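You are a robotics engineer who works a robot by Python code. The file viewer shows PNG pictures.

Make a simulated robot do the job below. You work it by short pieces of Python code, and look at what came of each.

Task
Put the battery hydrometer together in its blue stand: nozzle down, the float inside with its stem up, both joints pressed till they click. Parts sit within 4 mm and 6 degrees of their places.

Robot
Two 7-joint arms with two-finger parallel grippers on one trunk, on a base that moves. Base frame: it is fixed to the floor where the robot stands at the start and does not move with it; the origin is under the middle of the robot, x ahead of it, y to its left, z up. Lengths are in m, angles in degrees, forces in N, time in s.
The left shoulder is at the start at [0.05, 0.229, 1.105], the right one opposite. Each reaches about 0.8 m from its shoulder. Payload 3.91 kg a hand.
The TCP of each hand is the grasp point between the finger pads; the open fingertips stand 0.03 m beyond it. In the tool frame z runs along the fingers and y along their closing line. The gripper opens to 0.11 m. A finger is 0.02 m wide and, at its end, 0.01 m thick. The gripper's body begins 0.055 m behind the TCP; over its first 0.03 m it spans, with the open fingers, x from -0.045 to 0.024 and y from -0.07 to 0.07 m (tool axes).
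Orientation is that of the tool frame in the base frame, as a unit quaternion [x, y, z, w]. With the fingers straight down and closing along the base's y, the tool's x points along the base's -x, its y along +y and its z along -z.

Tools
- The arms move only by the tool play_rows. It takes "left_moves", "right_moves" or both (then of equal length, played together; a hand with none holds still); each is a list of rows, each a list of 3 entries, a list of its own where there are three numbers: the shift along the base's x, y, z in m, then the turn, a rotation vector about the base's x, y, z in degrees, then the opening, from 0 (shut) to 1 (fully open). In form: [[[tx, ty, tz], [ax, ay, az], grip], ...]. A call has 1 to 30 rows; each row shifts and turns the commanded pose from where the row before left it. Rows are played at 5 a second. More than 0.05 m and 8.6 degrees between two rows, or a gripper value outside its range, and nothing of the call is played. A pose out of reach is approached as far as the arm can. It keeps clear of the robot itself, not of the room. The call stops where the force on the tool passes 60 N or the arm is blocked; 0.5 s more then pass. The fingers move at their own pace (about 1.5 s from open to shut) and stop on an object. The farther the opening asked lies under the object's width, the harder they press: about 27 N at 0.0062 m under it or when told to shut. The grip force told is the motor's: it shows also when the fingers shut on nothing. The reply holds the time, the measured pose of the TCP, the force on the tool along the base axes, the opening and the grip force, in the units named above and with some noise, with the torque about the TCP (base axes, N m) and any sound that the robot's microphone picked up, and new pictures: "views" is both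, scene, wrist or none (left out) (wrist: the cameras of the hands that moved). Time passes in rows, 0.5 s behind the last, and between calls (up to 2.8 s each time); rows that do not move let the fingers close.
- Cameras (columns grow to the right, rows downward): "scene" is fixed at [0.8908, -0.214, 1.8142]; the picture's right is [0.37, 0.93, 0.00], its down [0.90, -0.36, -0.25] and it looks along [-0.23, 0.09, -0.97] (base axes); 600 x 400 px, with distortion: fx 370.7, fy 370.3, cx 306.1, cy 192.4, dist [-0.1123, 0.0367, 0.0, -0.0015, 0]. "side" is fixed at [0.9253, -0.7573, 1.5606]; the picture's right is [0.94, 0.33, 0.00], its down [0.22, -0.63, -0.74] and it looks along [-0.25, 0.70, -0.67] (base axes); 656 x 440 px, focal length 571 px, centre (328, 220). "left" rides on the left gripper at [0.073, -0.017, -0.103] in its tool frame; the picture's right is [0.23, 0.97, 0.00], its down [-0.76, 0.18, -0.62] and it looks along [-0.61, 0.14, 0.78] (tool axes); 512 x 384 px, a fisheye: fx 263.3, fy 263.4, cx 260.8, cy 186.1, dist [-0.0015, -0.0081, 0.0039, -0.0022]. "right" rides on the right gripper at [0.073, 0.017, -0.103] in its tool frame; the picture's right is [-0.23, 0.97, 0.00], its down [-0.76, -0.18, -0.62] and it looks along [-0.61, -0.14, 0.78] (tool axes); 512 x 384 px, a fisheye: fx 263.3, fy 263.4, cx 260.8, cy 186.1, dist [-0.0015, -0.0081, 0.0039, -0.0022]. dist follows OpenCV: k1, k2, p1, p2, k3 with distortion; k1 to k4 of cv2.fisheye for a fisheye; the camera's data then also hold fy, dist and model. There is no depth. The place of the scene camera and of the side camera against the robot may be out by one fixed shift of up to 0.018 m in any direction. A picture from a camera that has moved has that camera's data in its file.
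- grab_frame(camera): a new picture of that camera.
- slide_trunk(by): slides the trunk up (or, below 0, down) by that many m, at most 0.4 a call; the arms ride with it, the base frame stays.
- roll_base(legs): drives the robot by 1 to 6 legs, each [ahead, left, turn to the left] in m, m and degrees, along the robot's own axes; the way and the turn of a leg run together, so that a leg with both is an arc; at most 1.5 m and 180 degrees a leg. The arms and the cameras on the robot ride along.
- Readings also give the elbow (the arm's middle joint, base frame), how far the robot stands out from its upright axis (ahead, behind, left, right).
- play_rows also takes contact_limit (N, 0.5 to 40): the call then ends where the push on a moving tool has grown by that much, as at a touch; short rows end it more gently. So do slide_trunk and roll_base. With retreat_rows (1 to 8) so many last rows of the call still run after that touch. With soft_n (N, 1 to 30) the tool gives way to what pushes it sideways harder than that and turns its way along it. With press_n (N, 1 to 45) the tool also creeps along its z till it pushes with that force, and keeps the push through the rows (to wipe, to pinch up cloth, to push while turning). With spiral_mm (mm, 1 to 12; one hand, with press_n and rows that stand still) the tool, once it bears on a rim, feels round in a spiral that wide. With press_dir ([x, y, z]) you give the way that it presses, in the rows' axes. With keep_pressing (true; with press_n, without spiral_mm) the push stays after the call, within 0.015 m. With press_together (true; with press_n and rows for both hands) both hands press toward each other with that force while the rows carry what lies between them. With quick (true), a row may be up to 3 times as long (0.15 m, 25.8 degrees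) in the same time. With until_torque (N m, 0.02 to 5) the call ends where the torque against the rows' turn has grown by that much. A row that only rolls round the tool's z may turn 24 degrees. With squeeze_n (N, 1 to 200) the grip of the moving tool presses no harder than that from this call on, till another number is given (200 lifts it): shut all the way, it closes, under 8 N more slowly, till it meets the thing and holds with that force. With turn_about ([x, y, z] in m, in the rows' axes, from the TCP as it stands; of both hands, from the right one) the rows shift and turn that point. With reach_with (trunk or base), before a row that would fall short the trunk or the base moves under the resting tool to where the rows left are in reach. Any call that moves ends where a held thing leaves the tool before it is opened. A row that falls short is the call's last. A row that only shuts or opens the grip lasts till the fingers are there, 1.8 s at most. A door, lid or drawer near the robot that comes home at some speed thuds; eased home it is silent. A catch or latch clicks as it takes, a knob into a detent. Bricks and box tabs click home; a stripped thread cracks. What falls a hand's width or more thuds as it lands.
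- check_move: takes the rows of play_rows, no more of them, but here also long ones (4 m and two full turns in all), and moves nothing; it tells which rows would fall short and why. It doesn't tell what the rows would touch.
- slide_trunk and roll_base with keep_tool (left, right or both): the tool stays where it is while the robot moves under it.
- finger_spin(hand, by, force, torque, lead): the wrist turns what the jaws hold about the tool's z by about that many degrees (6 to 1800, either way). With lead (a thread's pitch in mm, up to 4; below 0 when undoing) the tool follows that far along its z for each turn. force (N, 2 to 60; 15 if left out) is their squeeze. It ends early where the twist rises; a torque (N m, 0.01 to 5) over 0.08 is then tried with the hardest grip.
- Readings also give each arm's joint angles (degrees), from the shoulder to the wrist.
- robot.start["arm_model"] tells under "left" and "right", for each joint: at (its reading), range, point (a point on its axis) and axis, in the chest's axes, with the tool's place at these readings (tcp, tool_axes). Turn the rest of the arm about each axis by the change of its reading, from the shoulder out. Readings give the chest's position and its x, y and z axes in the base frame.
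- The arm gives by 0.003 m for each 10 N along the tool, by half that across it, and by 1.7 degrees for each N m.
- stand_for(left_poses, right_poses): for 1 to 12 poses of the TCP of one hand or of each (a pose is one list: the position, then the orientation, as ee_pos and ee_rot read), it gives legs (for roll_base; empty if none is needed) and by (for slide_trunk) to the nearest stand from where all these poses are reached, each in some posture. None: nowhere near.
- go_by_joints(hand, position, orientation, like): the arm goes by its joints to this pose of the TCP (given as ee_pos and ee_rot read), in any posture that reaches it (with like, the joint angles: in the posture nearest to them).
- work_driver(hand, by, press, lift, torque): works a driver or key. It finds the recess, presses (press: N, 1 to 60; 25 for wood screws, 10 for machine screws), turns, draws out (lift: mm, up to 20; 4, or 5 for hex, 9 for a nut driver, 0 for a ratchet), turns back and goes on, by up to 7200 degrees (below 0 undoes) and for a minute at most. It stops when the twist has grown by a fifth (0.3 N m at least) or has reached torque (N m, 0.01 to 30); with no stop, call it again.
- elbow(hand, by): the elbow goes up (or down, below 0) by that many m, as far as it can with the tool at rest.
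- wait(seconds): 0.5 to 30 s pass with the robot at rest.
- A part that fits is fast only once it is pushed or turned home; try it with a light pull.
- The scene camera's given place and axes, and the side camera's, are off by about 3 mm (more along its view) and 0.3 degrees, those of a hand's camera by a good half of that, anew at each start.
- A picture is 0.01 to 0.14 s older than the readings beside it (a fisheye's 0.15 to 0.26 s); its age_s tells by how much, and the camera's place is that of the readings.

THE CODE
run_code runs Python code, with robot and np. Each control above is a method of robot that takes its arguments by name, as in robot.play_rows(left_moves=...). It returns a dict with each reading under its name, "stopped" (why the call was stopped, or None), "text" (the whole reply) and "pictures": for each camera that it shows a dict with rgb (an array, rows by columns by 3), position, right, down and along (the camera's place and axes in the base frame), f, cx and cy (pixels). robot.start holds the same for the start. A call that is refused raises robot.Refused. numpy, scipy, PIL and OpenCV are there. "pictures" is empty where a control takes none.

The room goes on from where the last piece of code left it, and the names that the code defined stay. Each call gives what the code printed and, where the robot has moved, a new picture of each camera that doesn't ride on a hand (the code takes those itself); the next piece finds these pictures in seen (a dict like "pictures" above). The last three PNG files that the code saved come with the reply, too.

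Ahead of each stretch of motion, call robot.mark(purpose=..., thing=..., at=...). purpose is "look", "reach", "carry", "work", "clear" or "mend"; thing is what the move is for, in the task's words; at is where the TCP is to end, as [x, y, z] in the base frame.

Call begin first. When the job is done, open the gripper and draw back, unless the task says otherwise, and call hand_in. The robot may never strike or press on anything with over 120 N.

Request:
begin()

```text
The code runs in /workdir/runs/start0.
clock: 0.0
left_ee_pos: [0.4783, 0.0518, 1.0919]
left_ee_rot: [0.0, 1.0, 0.0, 0.0]
left_ft_force: [0.3, -0.2, -0.2]
left_ft_torque: [0.03, 0.0, -0.03]
left_gripper_width: 0.1099
left_gripper_force: 0.1
left_joint angles: [108.0, 17.7, -83.3, 79.2, -75.0, 104.8, -115.5]
left_elbow: [0.336, 0.3049, 1.1995]
right_ee_pos: [0.3463, -0.2313, 1.147]
right_ee_rot: [0.0, 1.0, 0.0, -0.001]
right_ft_force: [-0.7, 0.0, 0.9]
right_ft_torque: [0.02, -0.02, -0.01]
right_gripper_width: 0.11
right_gripper_force: 0.0
right_joint angles: [117.9, 54.3, -77.3, 111.5, -59.4, 115.2, -113.9]
right_elbow: [0.2237, -0.4694, 1.2007]
trunk travel left (down, up): [-0.325, 0.178]
robot x, y, heading: [-0.0013, 0.0033, -0.3]
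stands out: [0.523, 0.295, 0.369, 0.535]
chest position: [0.0001, 0.0008, 1.1059]
chest axes: [[1.0, 0.0, 0.0], [0.0, 1.0, 0.0], [0.0, 0.0, 1.0]]
at 0 s; pictures: scene, side
```

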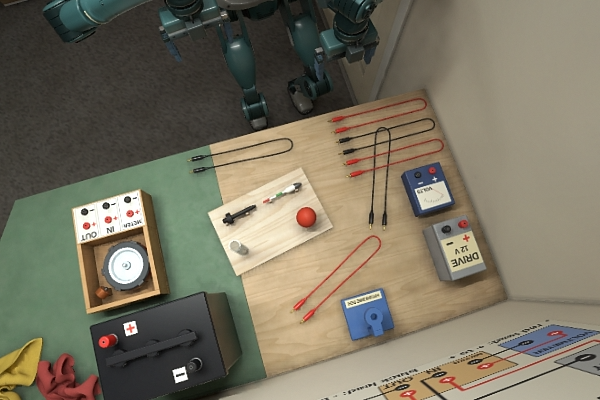

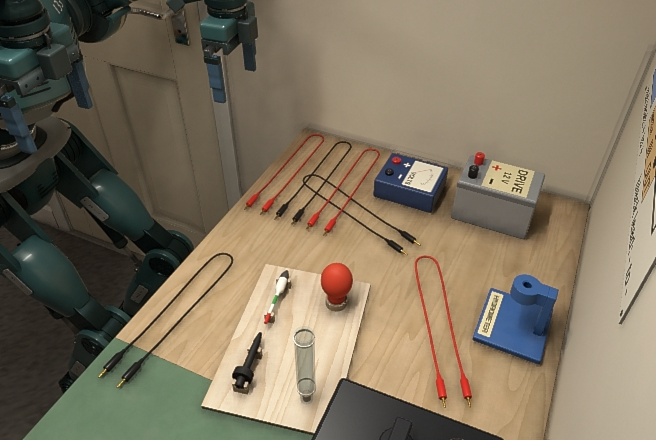

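```python
import numpy as np, cv2
from PIL import Image
print(robot.start.keys())
for k,v in robot.start.items():
    if k not in('pictures',): print(k, v)
P=robot.start['pictures']
for k,v in P.items():
    print(k,{a:(b if a!='rgb' else b.shape) for a,b in v.items()})
def crop(img,x0,y0,x1,y1,s,name):
    c=img[y0:y1,x0:x1]
    Image.fromarray(c).resize((int((x1-x0)*s),int((y1-y0)*s)),Image.BICUBIC).save(name)
crop(P['scene']['rgb'],190,150,420,360,5,'a.png')
crop(P['side']['rgb'],190,240,390,440,5,'b.png')
crop(P['side']['rgb'],450,250,590,390,7,'c.png')
```

```text
dict_keys(['stopped', 'text', 'clock', 'left_ee_pos', 'left_ee_rot', 'left_ft_force', 'left_ft_torque', 'left_gripper_width', 'left_gripper_force', 'left_joint angles', 'left_elbow', 'right_ee_pos', 'right_ee_rot', 'right_ft_force', 'right_ft_torque', 'right_gripper_width', 'right_gripper_force', 'right_joint angles', 'right_elbow', 'trunk travel left (down, up)', 'robot x, y, heading', 'stands out', 'chest position', 'chest axes', 'pictures', 'arm_model'])
stopped None
text clock: 0.0
left_ee_pos: [0.4783, 0.0518, 1.0919]
left_ee_rot: [0.0, 1.0, 0.0, 0.0]
left_ft_force: [0.3, -0.2, -0.2]
left_ft_torque: [0.03, 0.0, -0.03]
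left_gripper_width: 0.1099
left_gripper_force: 0.1
left_joint angles: [108.0, 17.7, -83.3, 79.2, -75.0, 104.8, -115.5]
left_elbow: [0.336, 0.3049, 1.1995]
right_ee_pos: [0.3463, -0.2313, 1.147]
right_ee_rot: [0.0, 1.0, 0.0, -0.001]
right_ft_force: [-0.7, 0.0, 0.9]
right_ft_torque: [0.02, -0.02, -0.01]
right_gripper_width: 0.11
right_gripper_force: 0.0
right_joint angles: [117.9, 54.3, -77.3, 111.5, -59.4, 115.2, -113.9]
right_elbow: [0.2237, -0.4694, 1.2007]
trunk travel left (down, up): [-0.325, 0.178]
robot x, y, heading: [-0.0013, 0.0033, -0.3]
stands out: [0.523, 0.295, 0.369, 0.535]
chest position: [0.0001, 0.0008, 1.1059]
chest axes: [[1.0, 0.0, 0.0], [0.0, 1.0, 0.0], [0.0, 0.0, 1.0]]
clock 0.0
left_ee_pos [0.4783, 0.0518, 1.0919]
left_ee_rot [0.0, 1.0, 0.0, 0.0]
left_ft_force [0.3, -0.2, -0.2]
left_ft_torque [0.03, 0.0, -0.03]
left_gripper_width 0.1099
left_gripper_force 0.1
left_joint angles [108.0, 17.7, -83.3, 79.2, -75.0, 104.8, -115.5]
left_elbow [0.336, 0.3049, 1.1995]
right_ee_pos [0.3463, -0.2313, 1.147]
right_ee_rot [0.0, 1.0, 0.0, -0.001]
right_ft_force [-0.7, 0.0, 0.9]
right_ft_torque [0.02, -0.02, -0.01]
right_gripper_width 0.11
right_gripper_force 0.0
right_joint angles [117.9, 54.3, -77.3, 111.5, -59.4, 115.2, -113.9]
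right_elbow [0.2237, -0.4694, 1.2007]
trunk travel left (down, up) [-0.325, 0.178]
robot x, y, heading [-0.0013, 0.0033, -0.3]
stands out [0.523, 0.295, 0.369, 0.535]
chest position [0.0001, 0.0008, 1.1059]
chest axes [[1.0, 0.0, 0.0], [0.0, 1.0, 0.0], [0.0, 0.0, 1.0]]
arm_model {'left': {'at': [107.98, 17.71, -83.29, 79.2, -74.98, 104.83, -115.53], 'range': [[-66.0, 170.0], [-23.0, 147.0], [-147.0, 147.0], [2.0, 144.0], [-164.0, 164.0], [-115.0, 115.0], [-172.0, 172.0]], 'point': [[0.05, 0.1646, 0.0], [0.05, 0.229, 0.0], [0.1343, 0.2573, 0.0274], [0.3359, 0.3044, 0.0953], [0.3928, 0.2301, 0.1248], [0.4778, 0.0522, 0.177], [0.4778, 0.0522, 0.122]], 'axis': [[0.0, -1.0, 0.0], [-0.3087, 0.0, 0.9512], [-0.9061, -0.3041, -0.2941], [0.3404, -0.1113, -0.9337], [-0.4166, 0.8723, -0.2559], [0.9024, 0.431, 0.0], [0.0, 0.0, 1.0]], 'slides': [False, False, False, False, False, False, False], 'tcp': [0.4778, 0.0522, -0.013], 'tool_axes': [[-1.0, 0.0, 0.0], [0.0, 1.0, 0.0], [0.0, 0.0, -1.0]]}, 'right': {'at': [117.89, 54.29, -77.31, 111.49, -59.4, 115.16, -113.92], 'range': [[-66.0, 170.0], [-23.0, 147.0], [-147.0, 147.0], [2.0, 144.0], [-164.0, 164.0], [-115.0, 115.0], [-172.0, 172.0]], 'point': [[0.05, -0.1646, 0.0], [0.05, -0.229, 0.0], [0.098, -0.3045, 0.0254], [0.2219, -0.4693, 0.0959], [0.2711, -0.4008, 0.146], [0.3459, -0.2321, 0.2328], [0.3459, -0.2321, 0.1778]], 'axis': [[0.0, -1.0, 0.0], [0.4677, 0.0, -0.8839], [0.5159, -0.812, 0.273], [-0.614, -0.1282, 0.7788], [0.3669, 0.8273, 0.4254], [-0.9141, 0.4055, -0.0002], [0.0003, 0.0001, -1.0]], 'slides': [False, False, False, False, False, False, False], 'tcp': [0.346, -0.232, 0.0428], 'tool_axes': [[-1.0, 0.0, -0.0003], [0.0, 1.0, 0.0001], [0.0003, 0.0001, -1.0]]}}
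scene {'position': array([ 0.8908, -0.214 ,  1.8142]), 'right': array([0.3702, 0.929 , 0.    ]), 'down': array([ 0.8994, -0.3584, -0.2503]), 'along': array([-0.2326,  0.0927, -0.9682]), 'f': 370.7, 'cx': 306.1, 'cy': 192.4, 'fy': 370.3, 'dist': array([-0.1123,  0.0367,  0.    , -0.0015,  0.    ]), 'model': 'radial', 'age_s': 0.028, 'rgb': (400, 600, 3)}
right {'position': array([ 0.2745, -0.2138,  1.2513]), 'right': array([2.268e-01, 9.739e-01, 6.000e-04]), 'down': array([ 0.7614, -0.1777,  0.6234]), 'along': array([ 0.6074, -0.1409, -0.7819]), 'f': 263.3, 'cx': 260.8, 'cy': 186.1, 'fy': 263.4, 'dist': array([-0.0015, -0.0081,  0.0039, -0.0022]), 'model': 'fisheye', 'age_s': 0.183, 'rgb': (384, 512, 3)}
left {'position': array([0.4044, 0.0369, 1.1954]), 'right': array([-2.268e-01,  9.740e-01, -9.000e-04]), 'down': array([0.7623, 0.1781, 0.6223]), 'along': array([ 0.6062,  0.1405, -0.7828]), 'f': 263.3, 'cx': 260.8, 'cy': 186.1, 'fy': 263.4, 'dist': array([-0.0015, -0.0081,  0.0039, -0.0022]), 'model': 'fisheye', 'age_s': 0.228, 'rgb': (384, 512, 3)}
side {'position': array([ 0.9253, -0.7573,  1.5606]), 'right': array([0.9424, 0.3346, 0.    ]), 'down': array([ 0.2242, -0.6315, -0.7423]), 'along': array([-0.2483,  0.6995, -0.6701]), 'f': 571.2, 'cx': 328.0, 'cy': 220.0, 'age_s': 0.043, 'rgb': (440, 656, 3)}
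at 0 s; pictures: a.png, b.png, c.png
```

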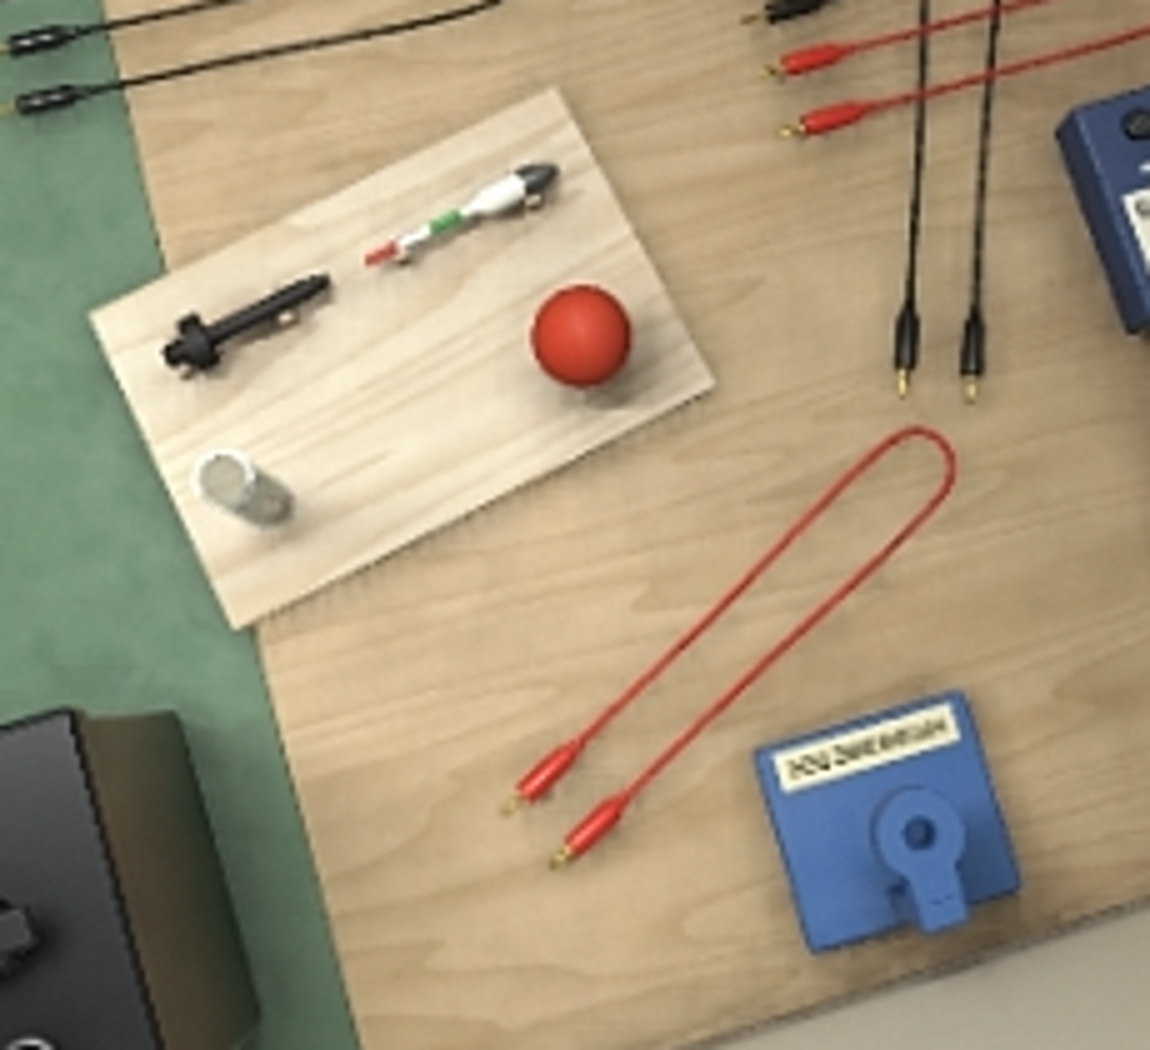

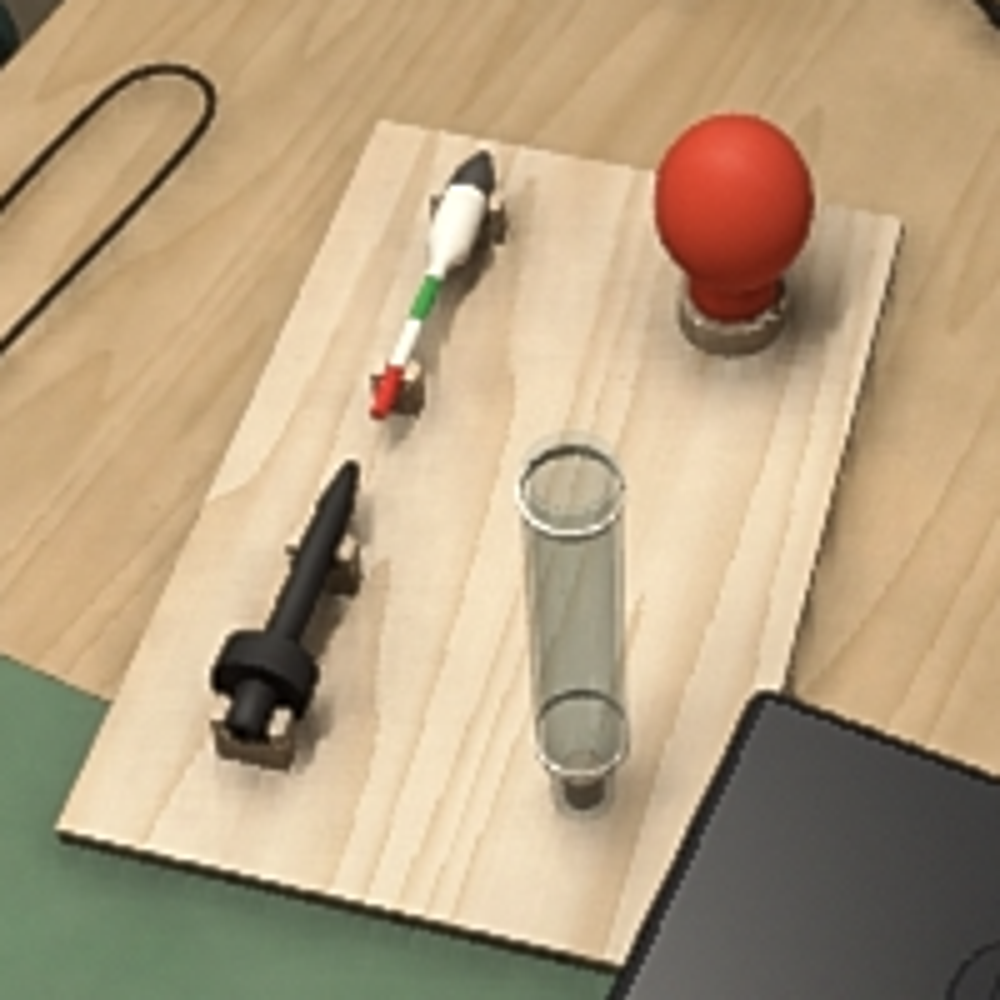

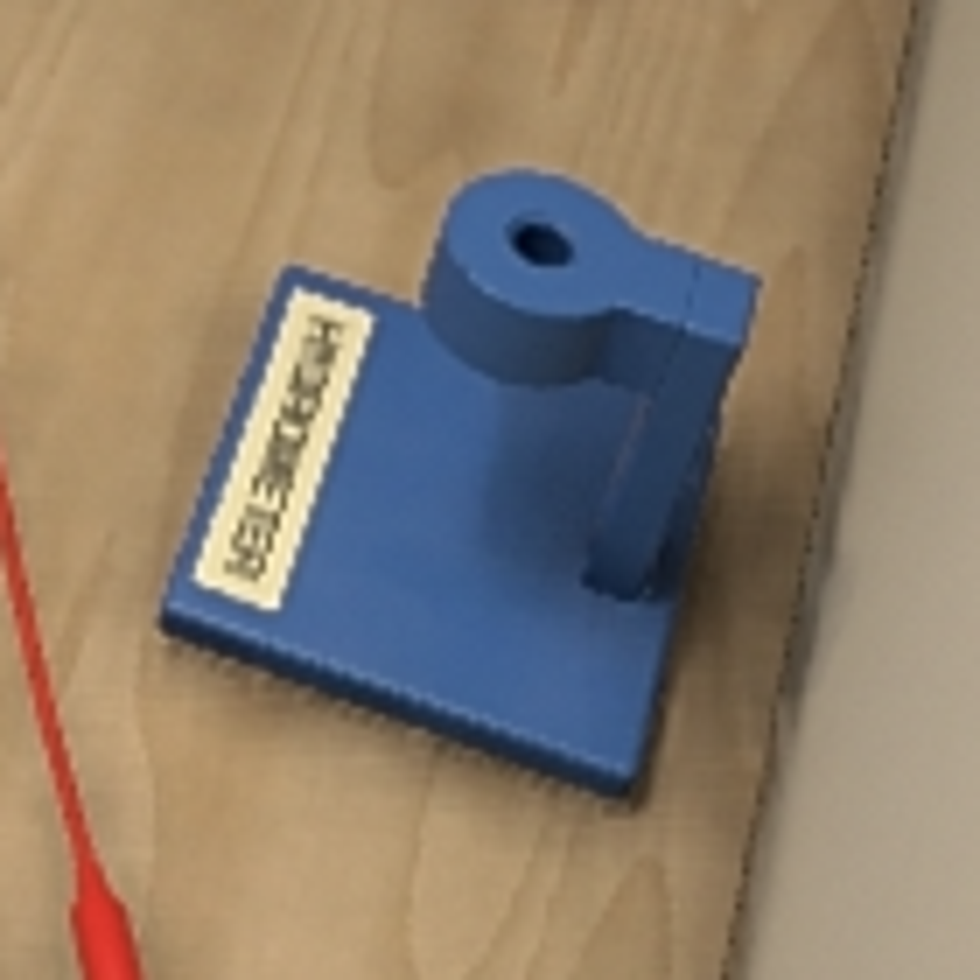

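```python
from scipy.spatial.transform import Rotation as Rot
def avg(cam,n=6):
    fr=[robot.grab_frame(camera=cam) for i in range(n)]
    ps=[f['pictures'][cam] for f in fr]
    p=dict(ps[-1]); p['rgb']=np.mean([q['rgb'].astype(float) for q in ps],0).round().astype(np.uint8)
    for k in ('position','right','down','along'): p[k]=np.mean([q[k] for q in ps],0)
    return p
def Rcam(p):
    M=np.array([p['right'],p['down'],p['along']],float)
    u,s,vt=np.linalg.svd(M); return u@vt
def Kmat(p): return np.array([[p['f'],0,p['cx']],[0,p.get('fy',p['f']),p['cy']],[0,0,1.]])
def ray(p,u,v):
    pt=np.array([[[u,v]]],float); K=Kmat(p)
    if p.get('model')=='fisheye': n=cv2.fisheye.undistortPoints(pt,K,np.array(p['dist'],float))[0,0]
    elif 'dist' in p: n=cv2.undistortPointsIter(pt,K,np.array(p['dist'],float),None,None,(3,50,1e-9))[0,0]
    else: n=np.array([(u-p['cx'])/p['f'],(v-p['cy'])/p['f']])
    d=Rcam(p).T@np.array([n[0],n[1],1.]); return np.array(p['position'],float),d/np.linalg.norm(d)
def proj(p,X):
    X=np.atleast_2d(np.array(X,float)); c=(X-p['position'])@Rcam(p).T; K=Kmat(p)
    if p.get('model')=='fisheye':
        r=np.hypot(c[:,0],c[:,1]); th=np.arctan2(r,c[:,2]); k=p['dist']
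        td=th*(1+k[0]*th**2+k[1]*th**4+k[2]*th**6+k[3]*th**8)
        o=np.c_[K[0,0]*td*c[:,0]/r+K[0,2],K[1,1]*td*c[:,1]/r+K[1,2]]
    else:
        o=cv2.projectPoints(c.reshape(-1,1,3),np.zeros(3),np.zeros(3),K,np.array(p.get('dist',np.zeros(5)),float))[0].reshape(-1,2)
    return o if len(o)>1 else o[0]
def tri(obs):
    A=np.zeros((3,3));b=np.zeros(3);rs=[]
    for p,u,v in obs:
        o,d=ray(p,u,v);M=np.eye(3)-np.outer(d,d);A+=M;b+=M@o;rs.append((o,M))
    X=np.linalg.solve(A,b); return X,[round(np.linalg.norm(M@(X-o))*1000,1) for o,M in rs]
def onz(p,u,v,z):
    o,d=ray(p,u,v); return o+d*(z-o[2])/d[2]
def crop(p,x0,y0,x1,y1,s,name=None,grid=10,gamma=1.0,pts=None):
    img=p['rgb'] if isinstance(p,dict) else p
    c=img[y0:y1,x0:x1]
    if gamma!=1: c=((c/255.)**gamma*255).astype(np.uint8)
    a=np.array(Image.fromarray(c).resize((int((x1-x0)*s),int((y1-y0)*s)),Image.BICUBIC))
    a=np.ascontiguousarray(a)
    if grid:
        for x in range((x0//grid+1)*grid,x1,grid):
            X=int((x-x0+.5)*s); cv2.line(a,(X,0),(X,8),(255,255,0),1); cv2.putText(a,str(x),(X-12,20),0,.38,(255,255,0),1)
        for y in range((y0//grid+1)*grid,y1,grid):
            Y=int((y-y0+.5)*s); cv2.line(a,(0,Y),(8,Y),(255,255,0),1); cv2.putText(a,str(y),(10,Y+4),0,.38,(255,255,0),1)
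    if pts is not None:
        for u,v in np.atleast_2d(pts):
            cv2.circle(a,(int(round((u-x0+.5)*s)),int(round((v-y0+.5)*s))),1,(0,255,255),-1)
    if name: Image.fromarray(a).save(name)
    return a
r0=robot.grab_frame(camera='left'); print(r0.keys(), r0['text'])
S0={c:avg(c) for c in ('scene','side','left','right')}
crop(S0['left'],0,0,512,384,2.4,'a.png',grid=50)
crop(S0['right'],0,0,512,384,2.4,'b.png',grid=50)
```

```text
dict_keys(['stopped', 'text', 'taken', 'pictures']) taken
at 0 s; pictures: a.png, b.png
```

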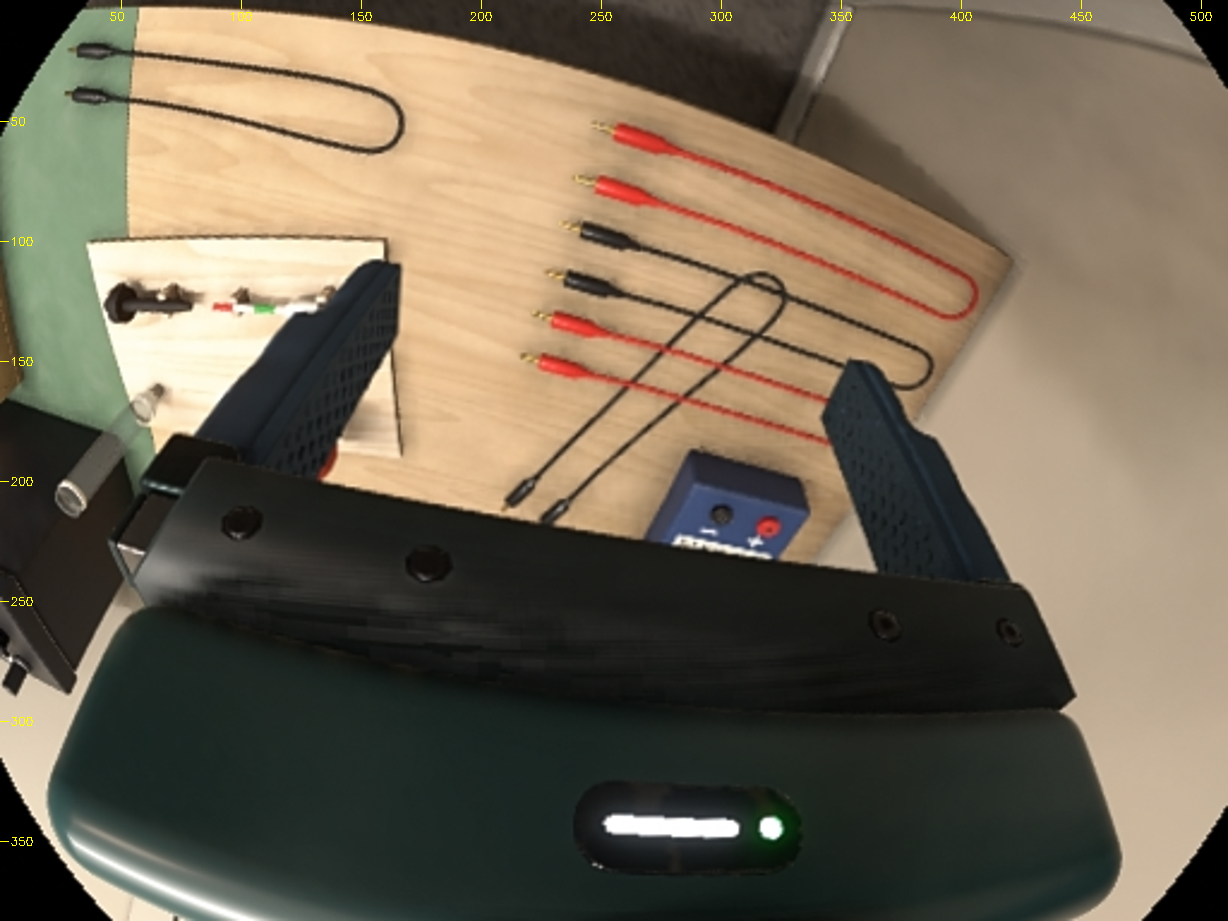

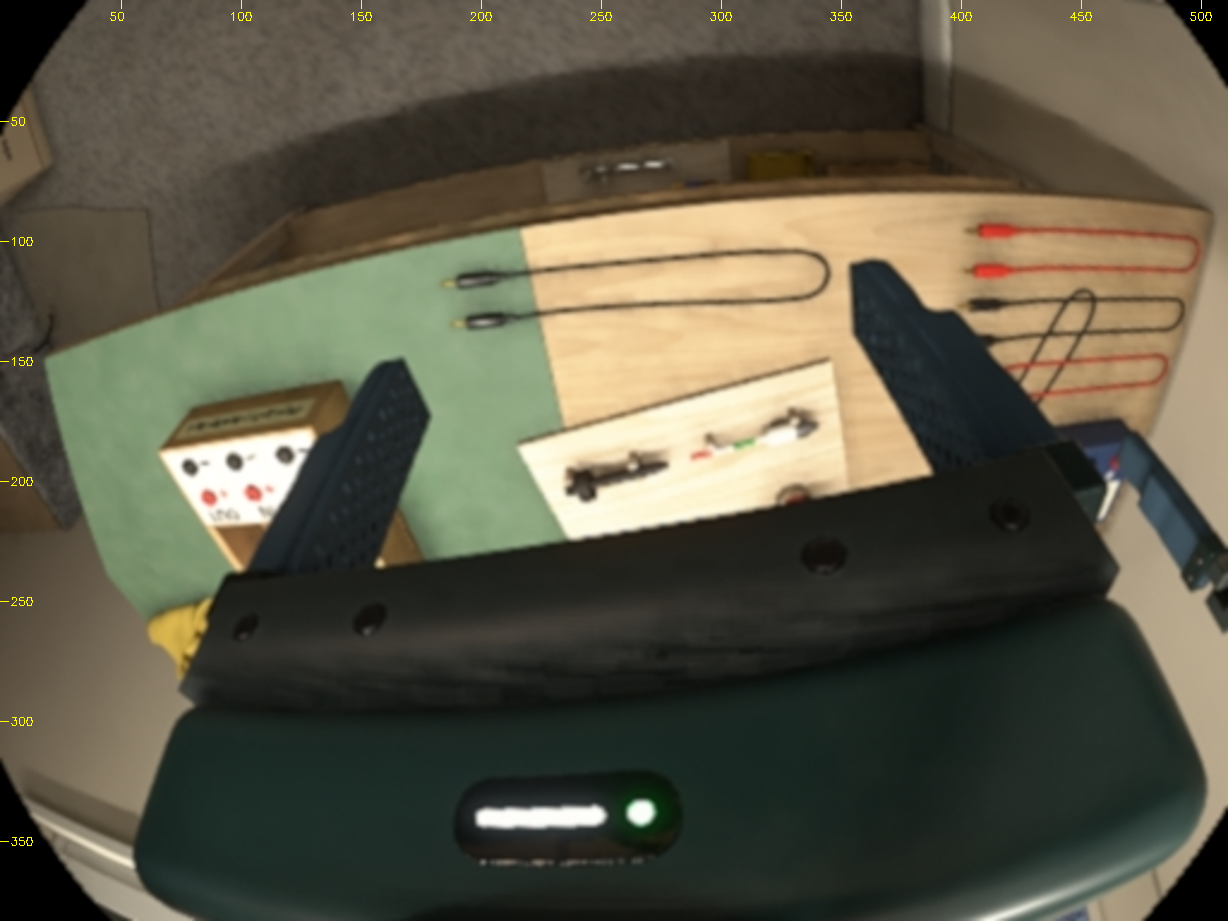

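```python
crop(S0['scene'],200,160,340,285,9,'a.png')
crop(S0['side'],195,255,380,440,6.5,'b.png')
A=crop(S0['left'],25,90,185,225,6)
B=crop(S0['right'],205,140,365,230,6)
Image.fromarray(np.vstack([A,B])).save('c.png')
```

```text
at 0 s; pictures: a.png, b.png, c.png
```

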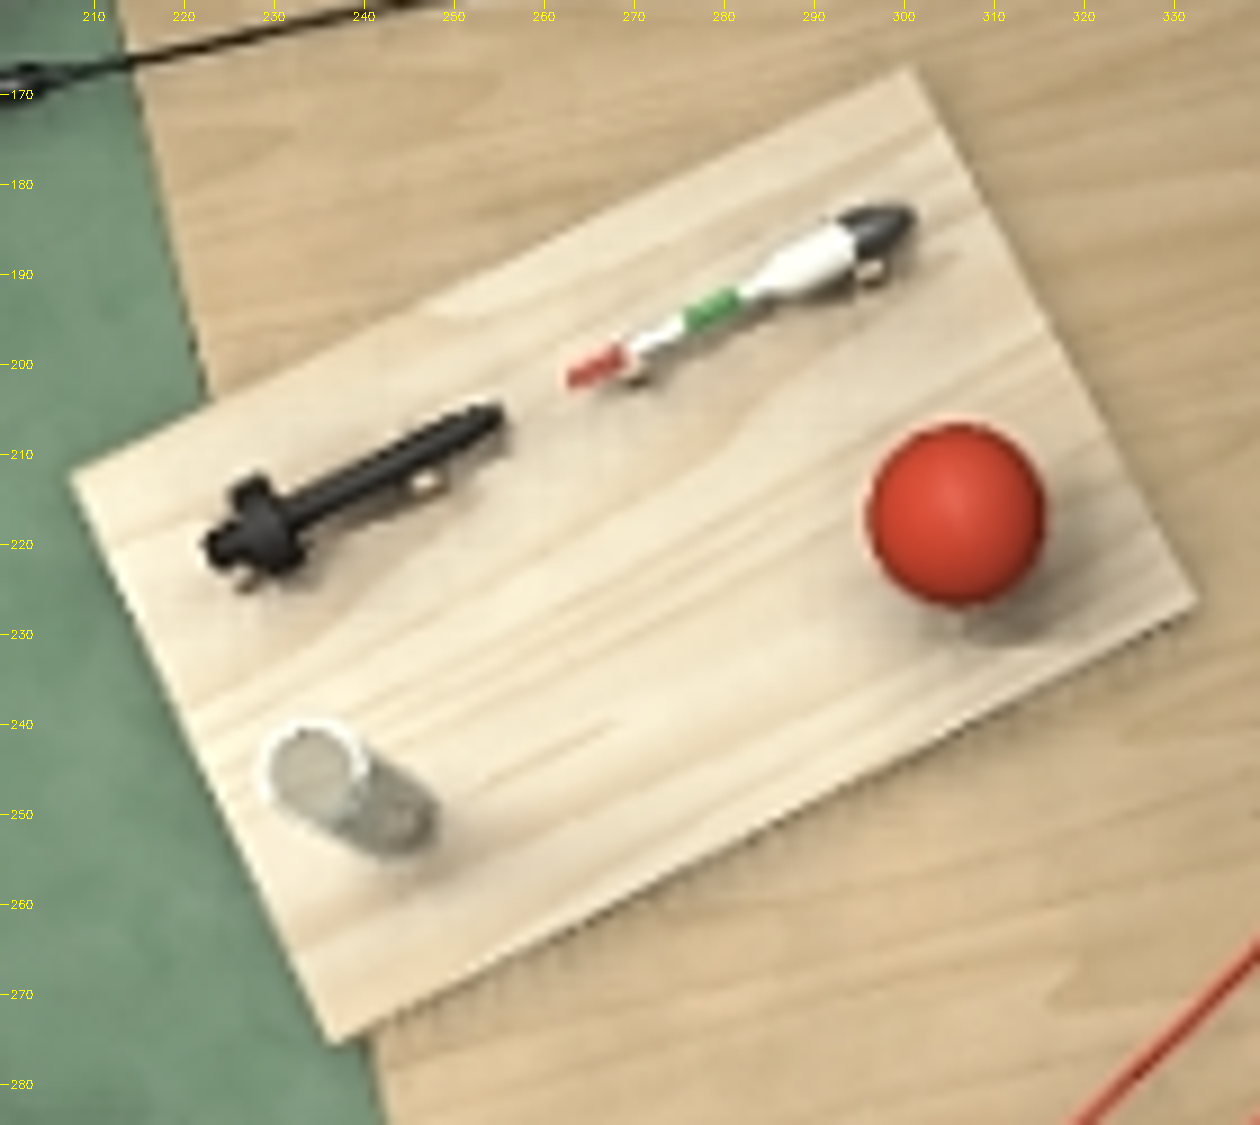

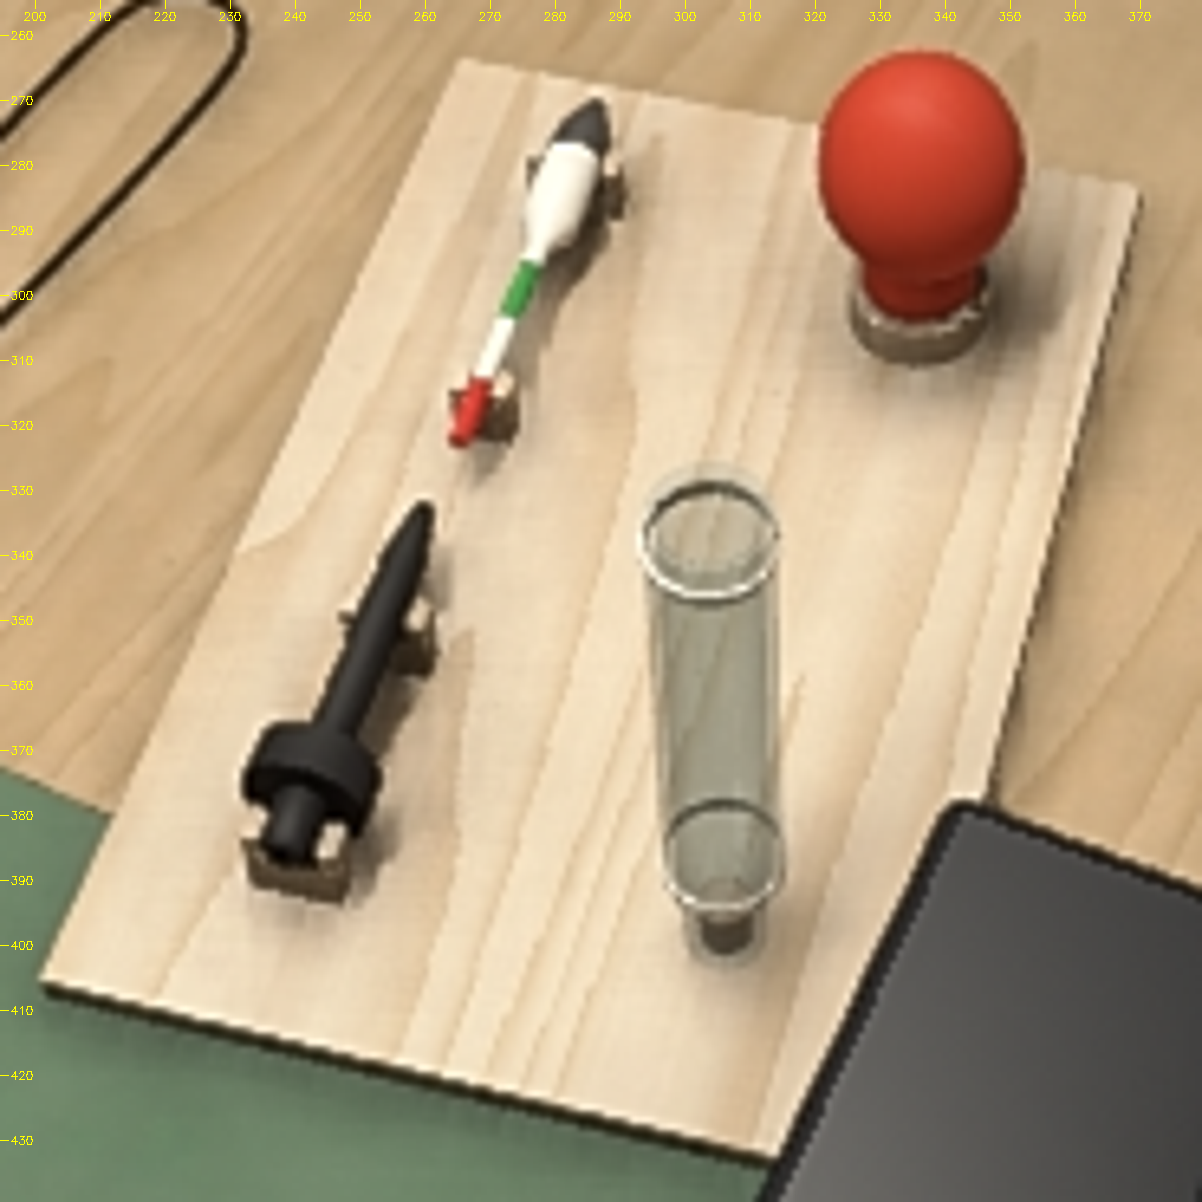

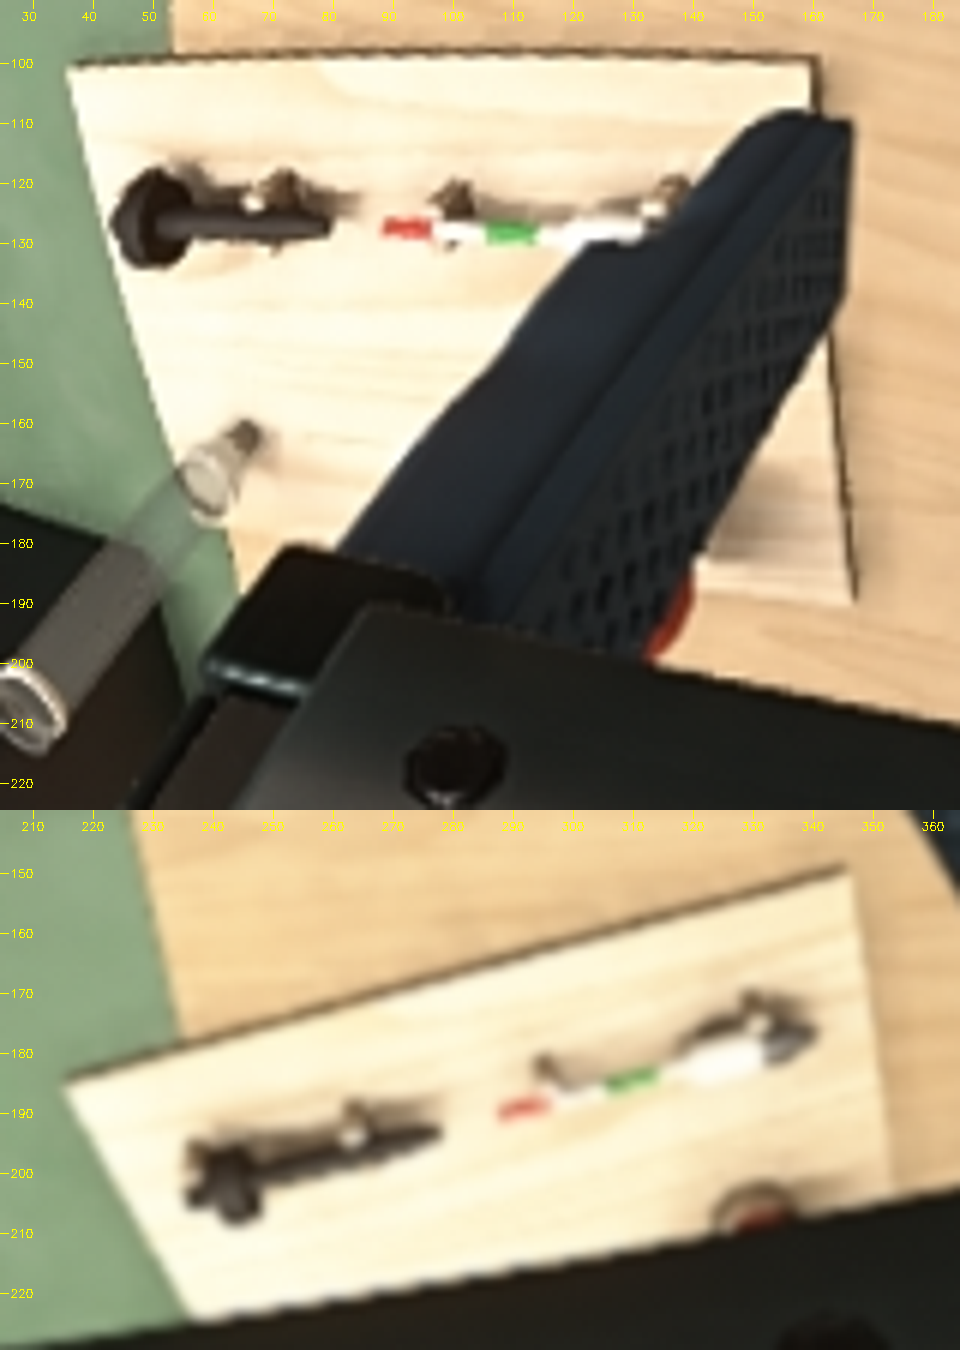

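```python
A=crop(S0['scene'],150,0,400,110,4.8)
B=crop(S0['scene'],180,100,430,240,4.8)
Image.fromarray(np.vstack([A,B])).save('a.png')
A=crop(S0['side'],0,40,270,170,4.4)
B=crop(S0['side'],230,125,500,270,4.4)
Image.fromarray(np.vstack([A,B])).save('b.png')
A=crop(S0['scene'],330,275,410,350,8)
B=crop(S0['side'],465,265,572,365,6)
Image.fromarray(np.hstack([A,B])).save('c.png')
```

```text
at 0 s; pictures: a.png, b.png, c.png
```

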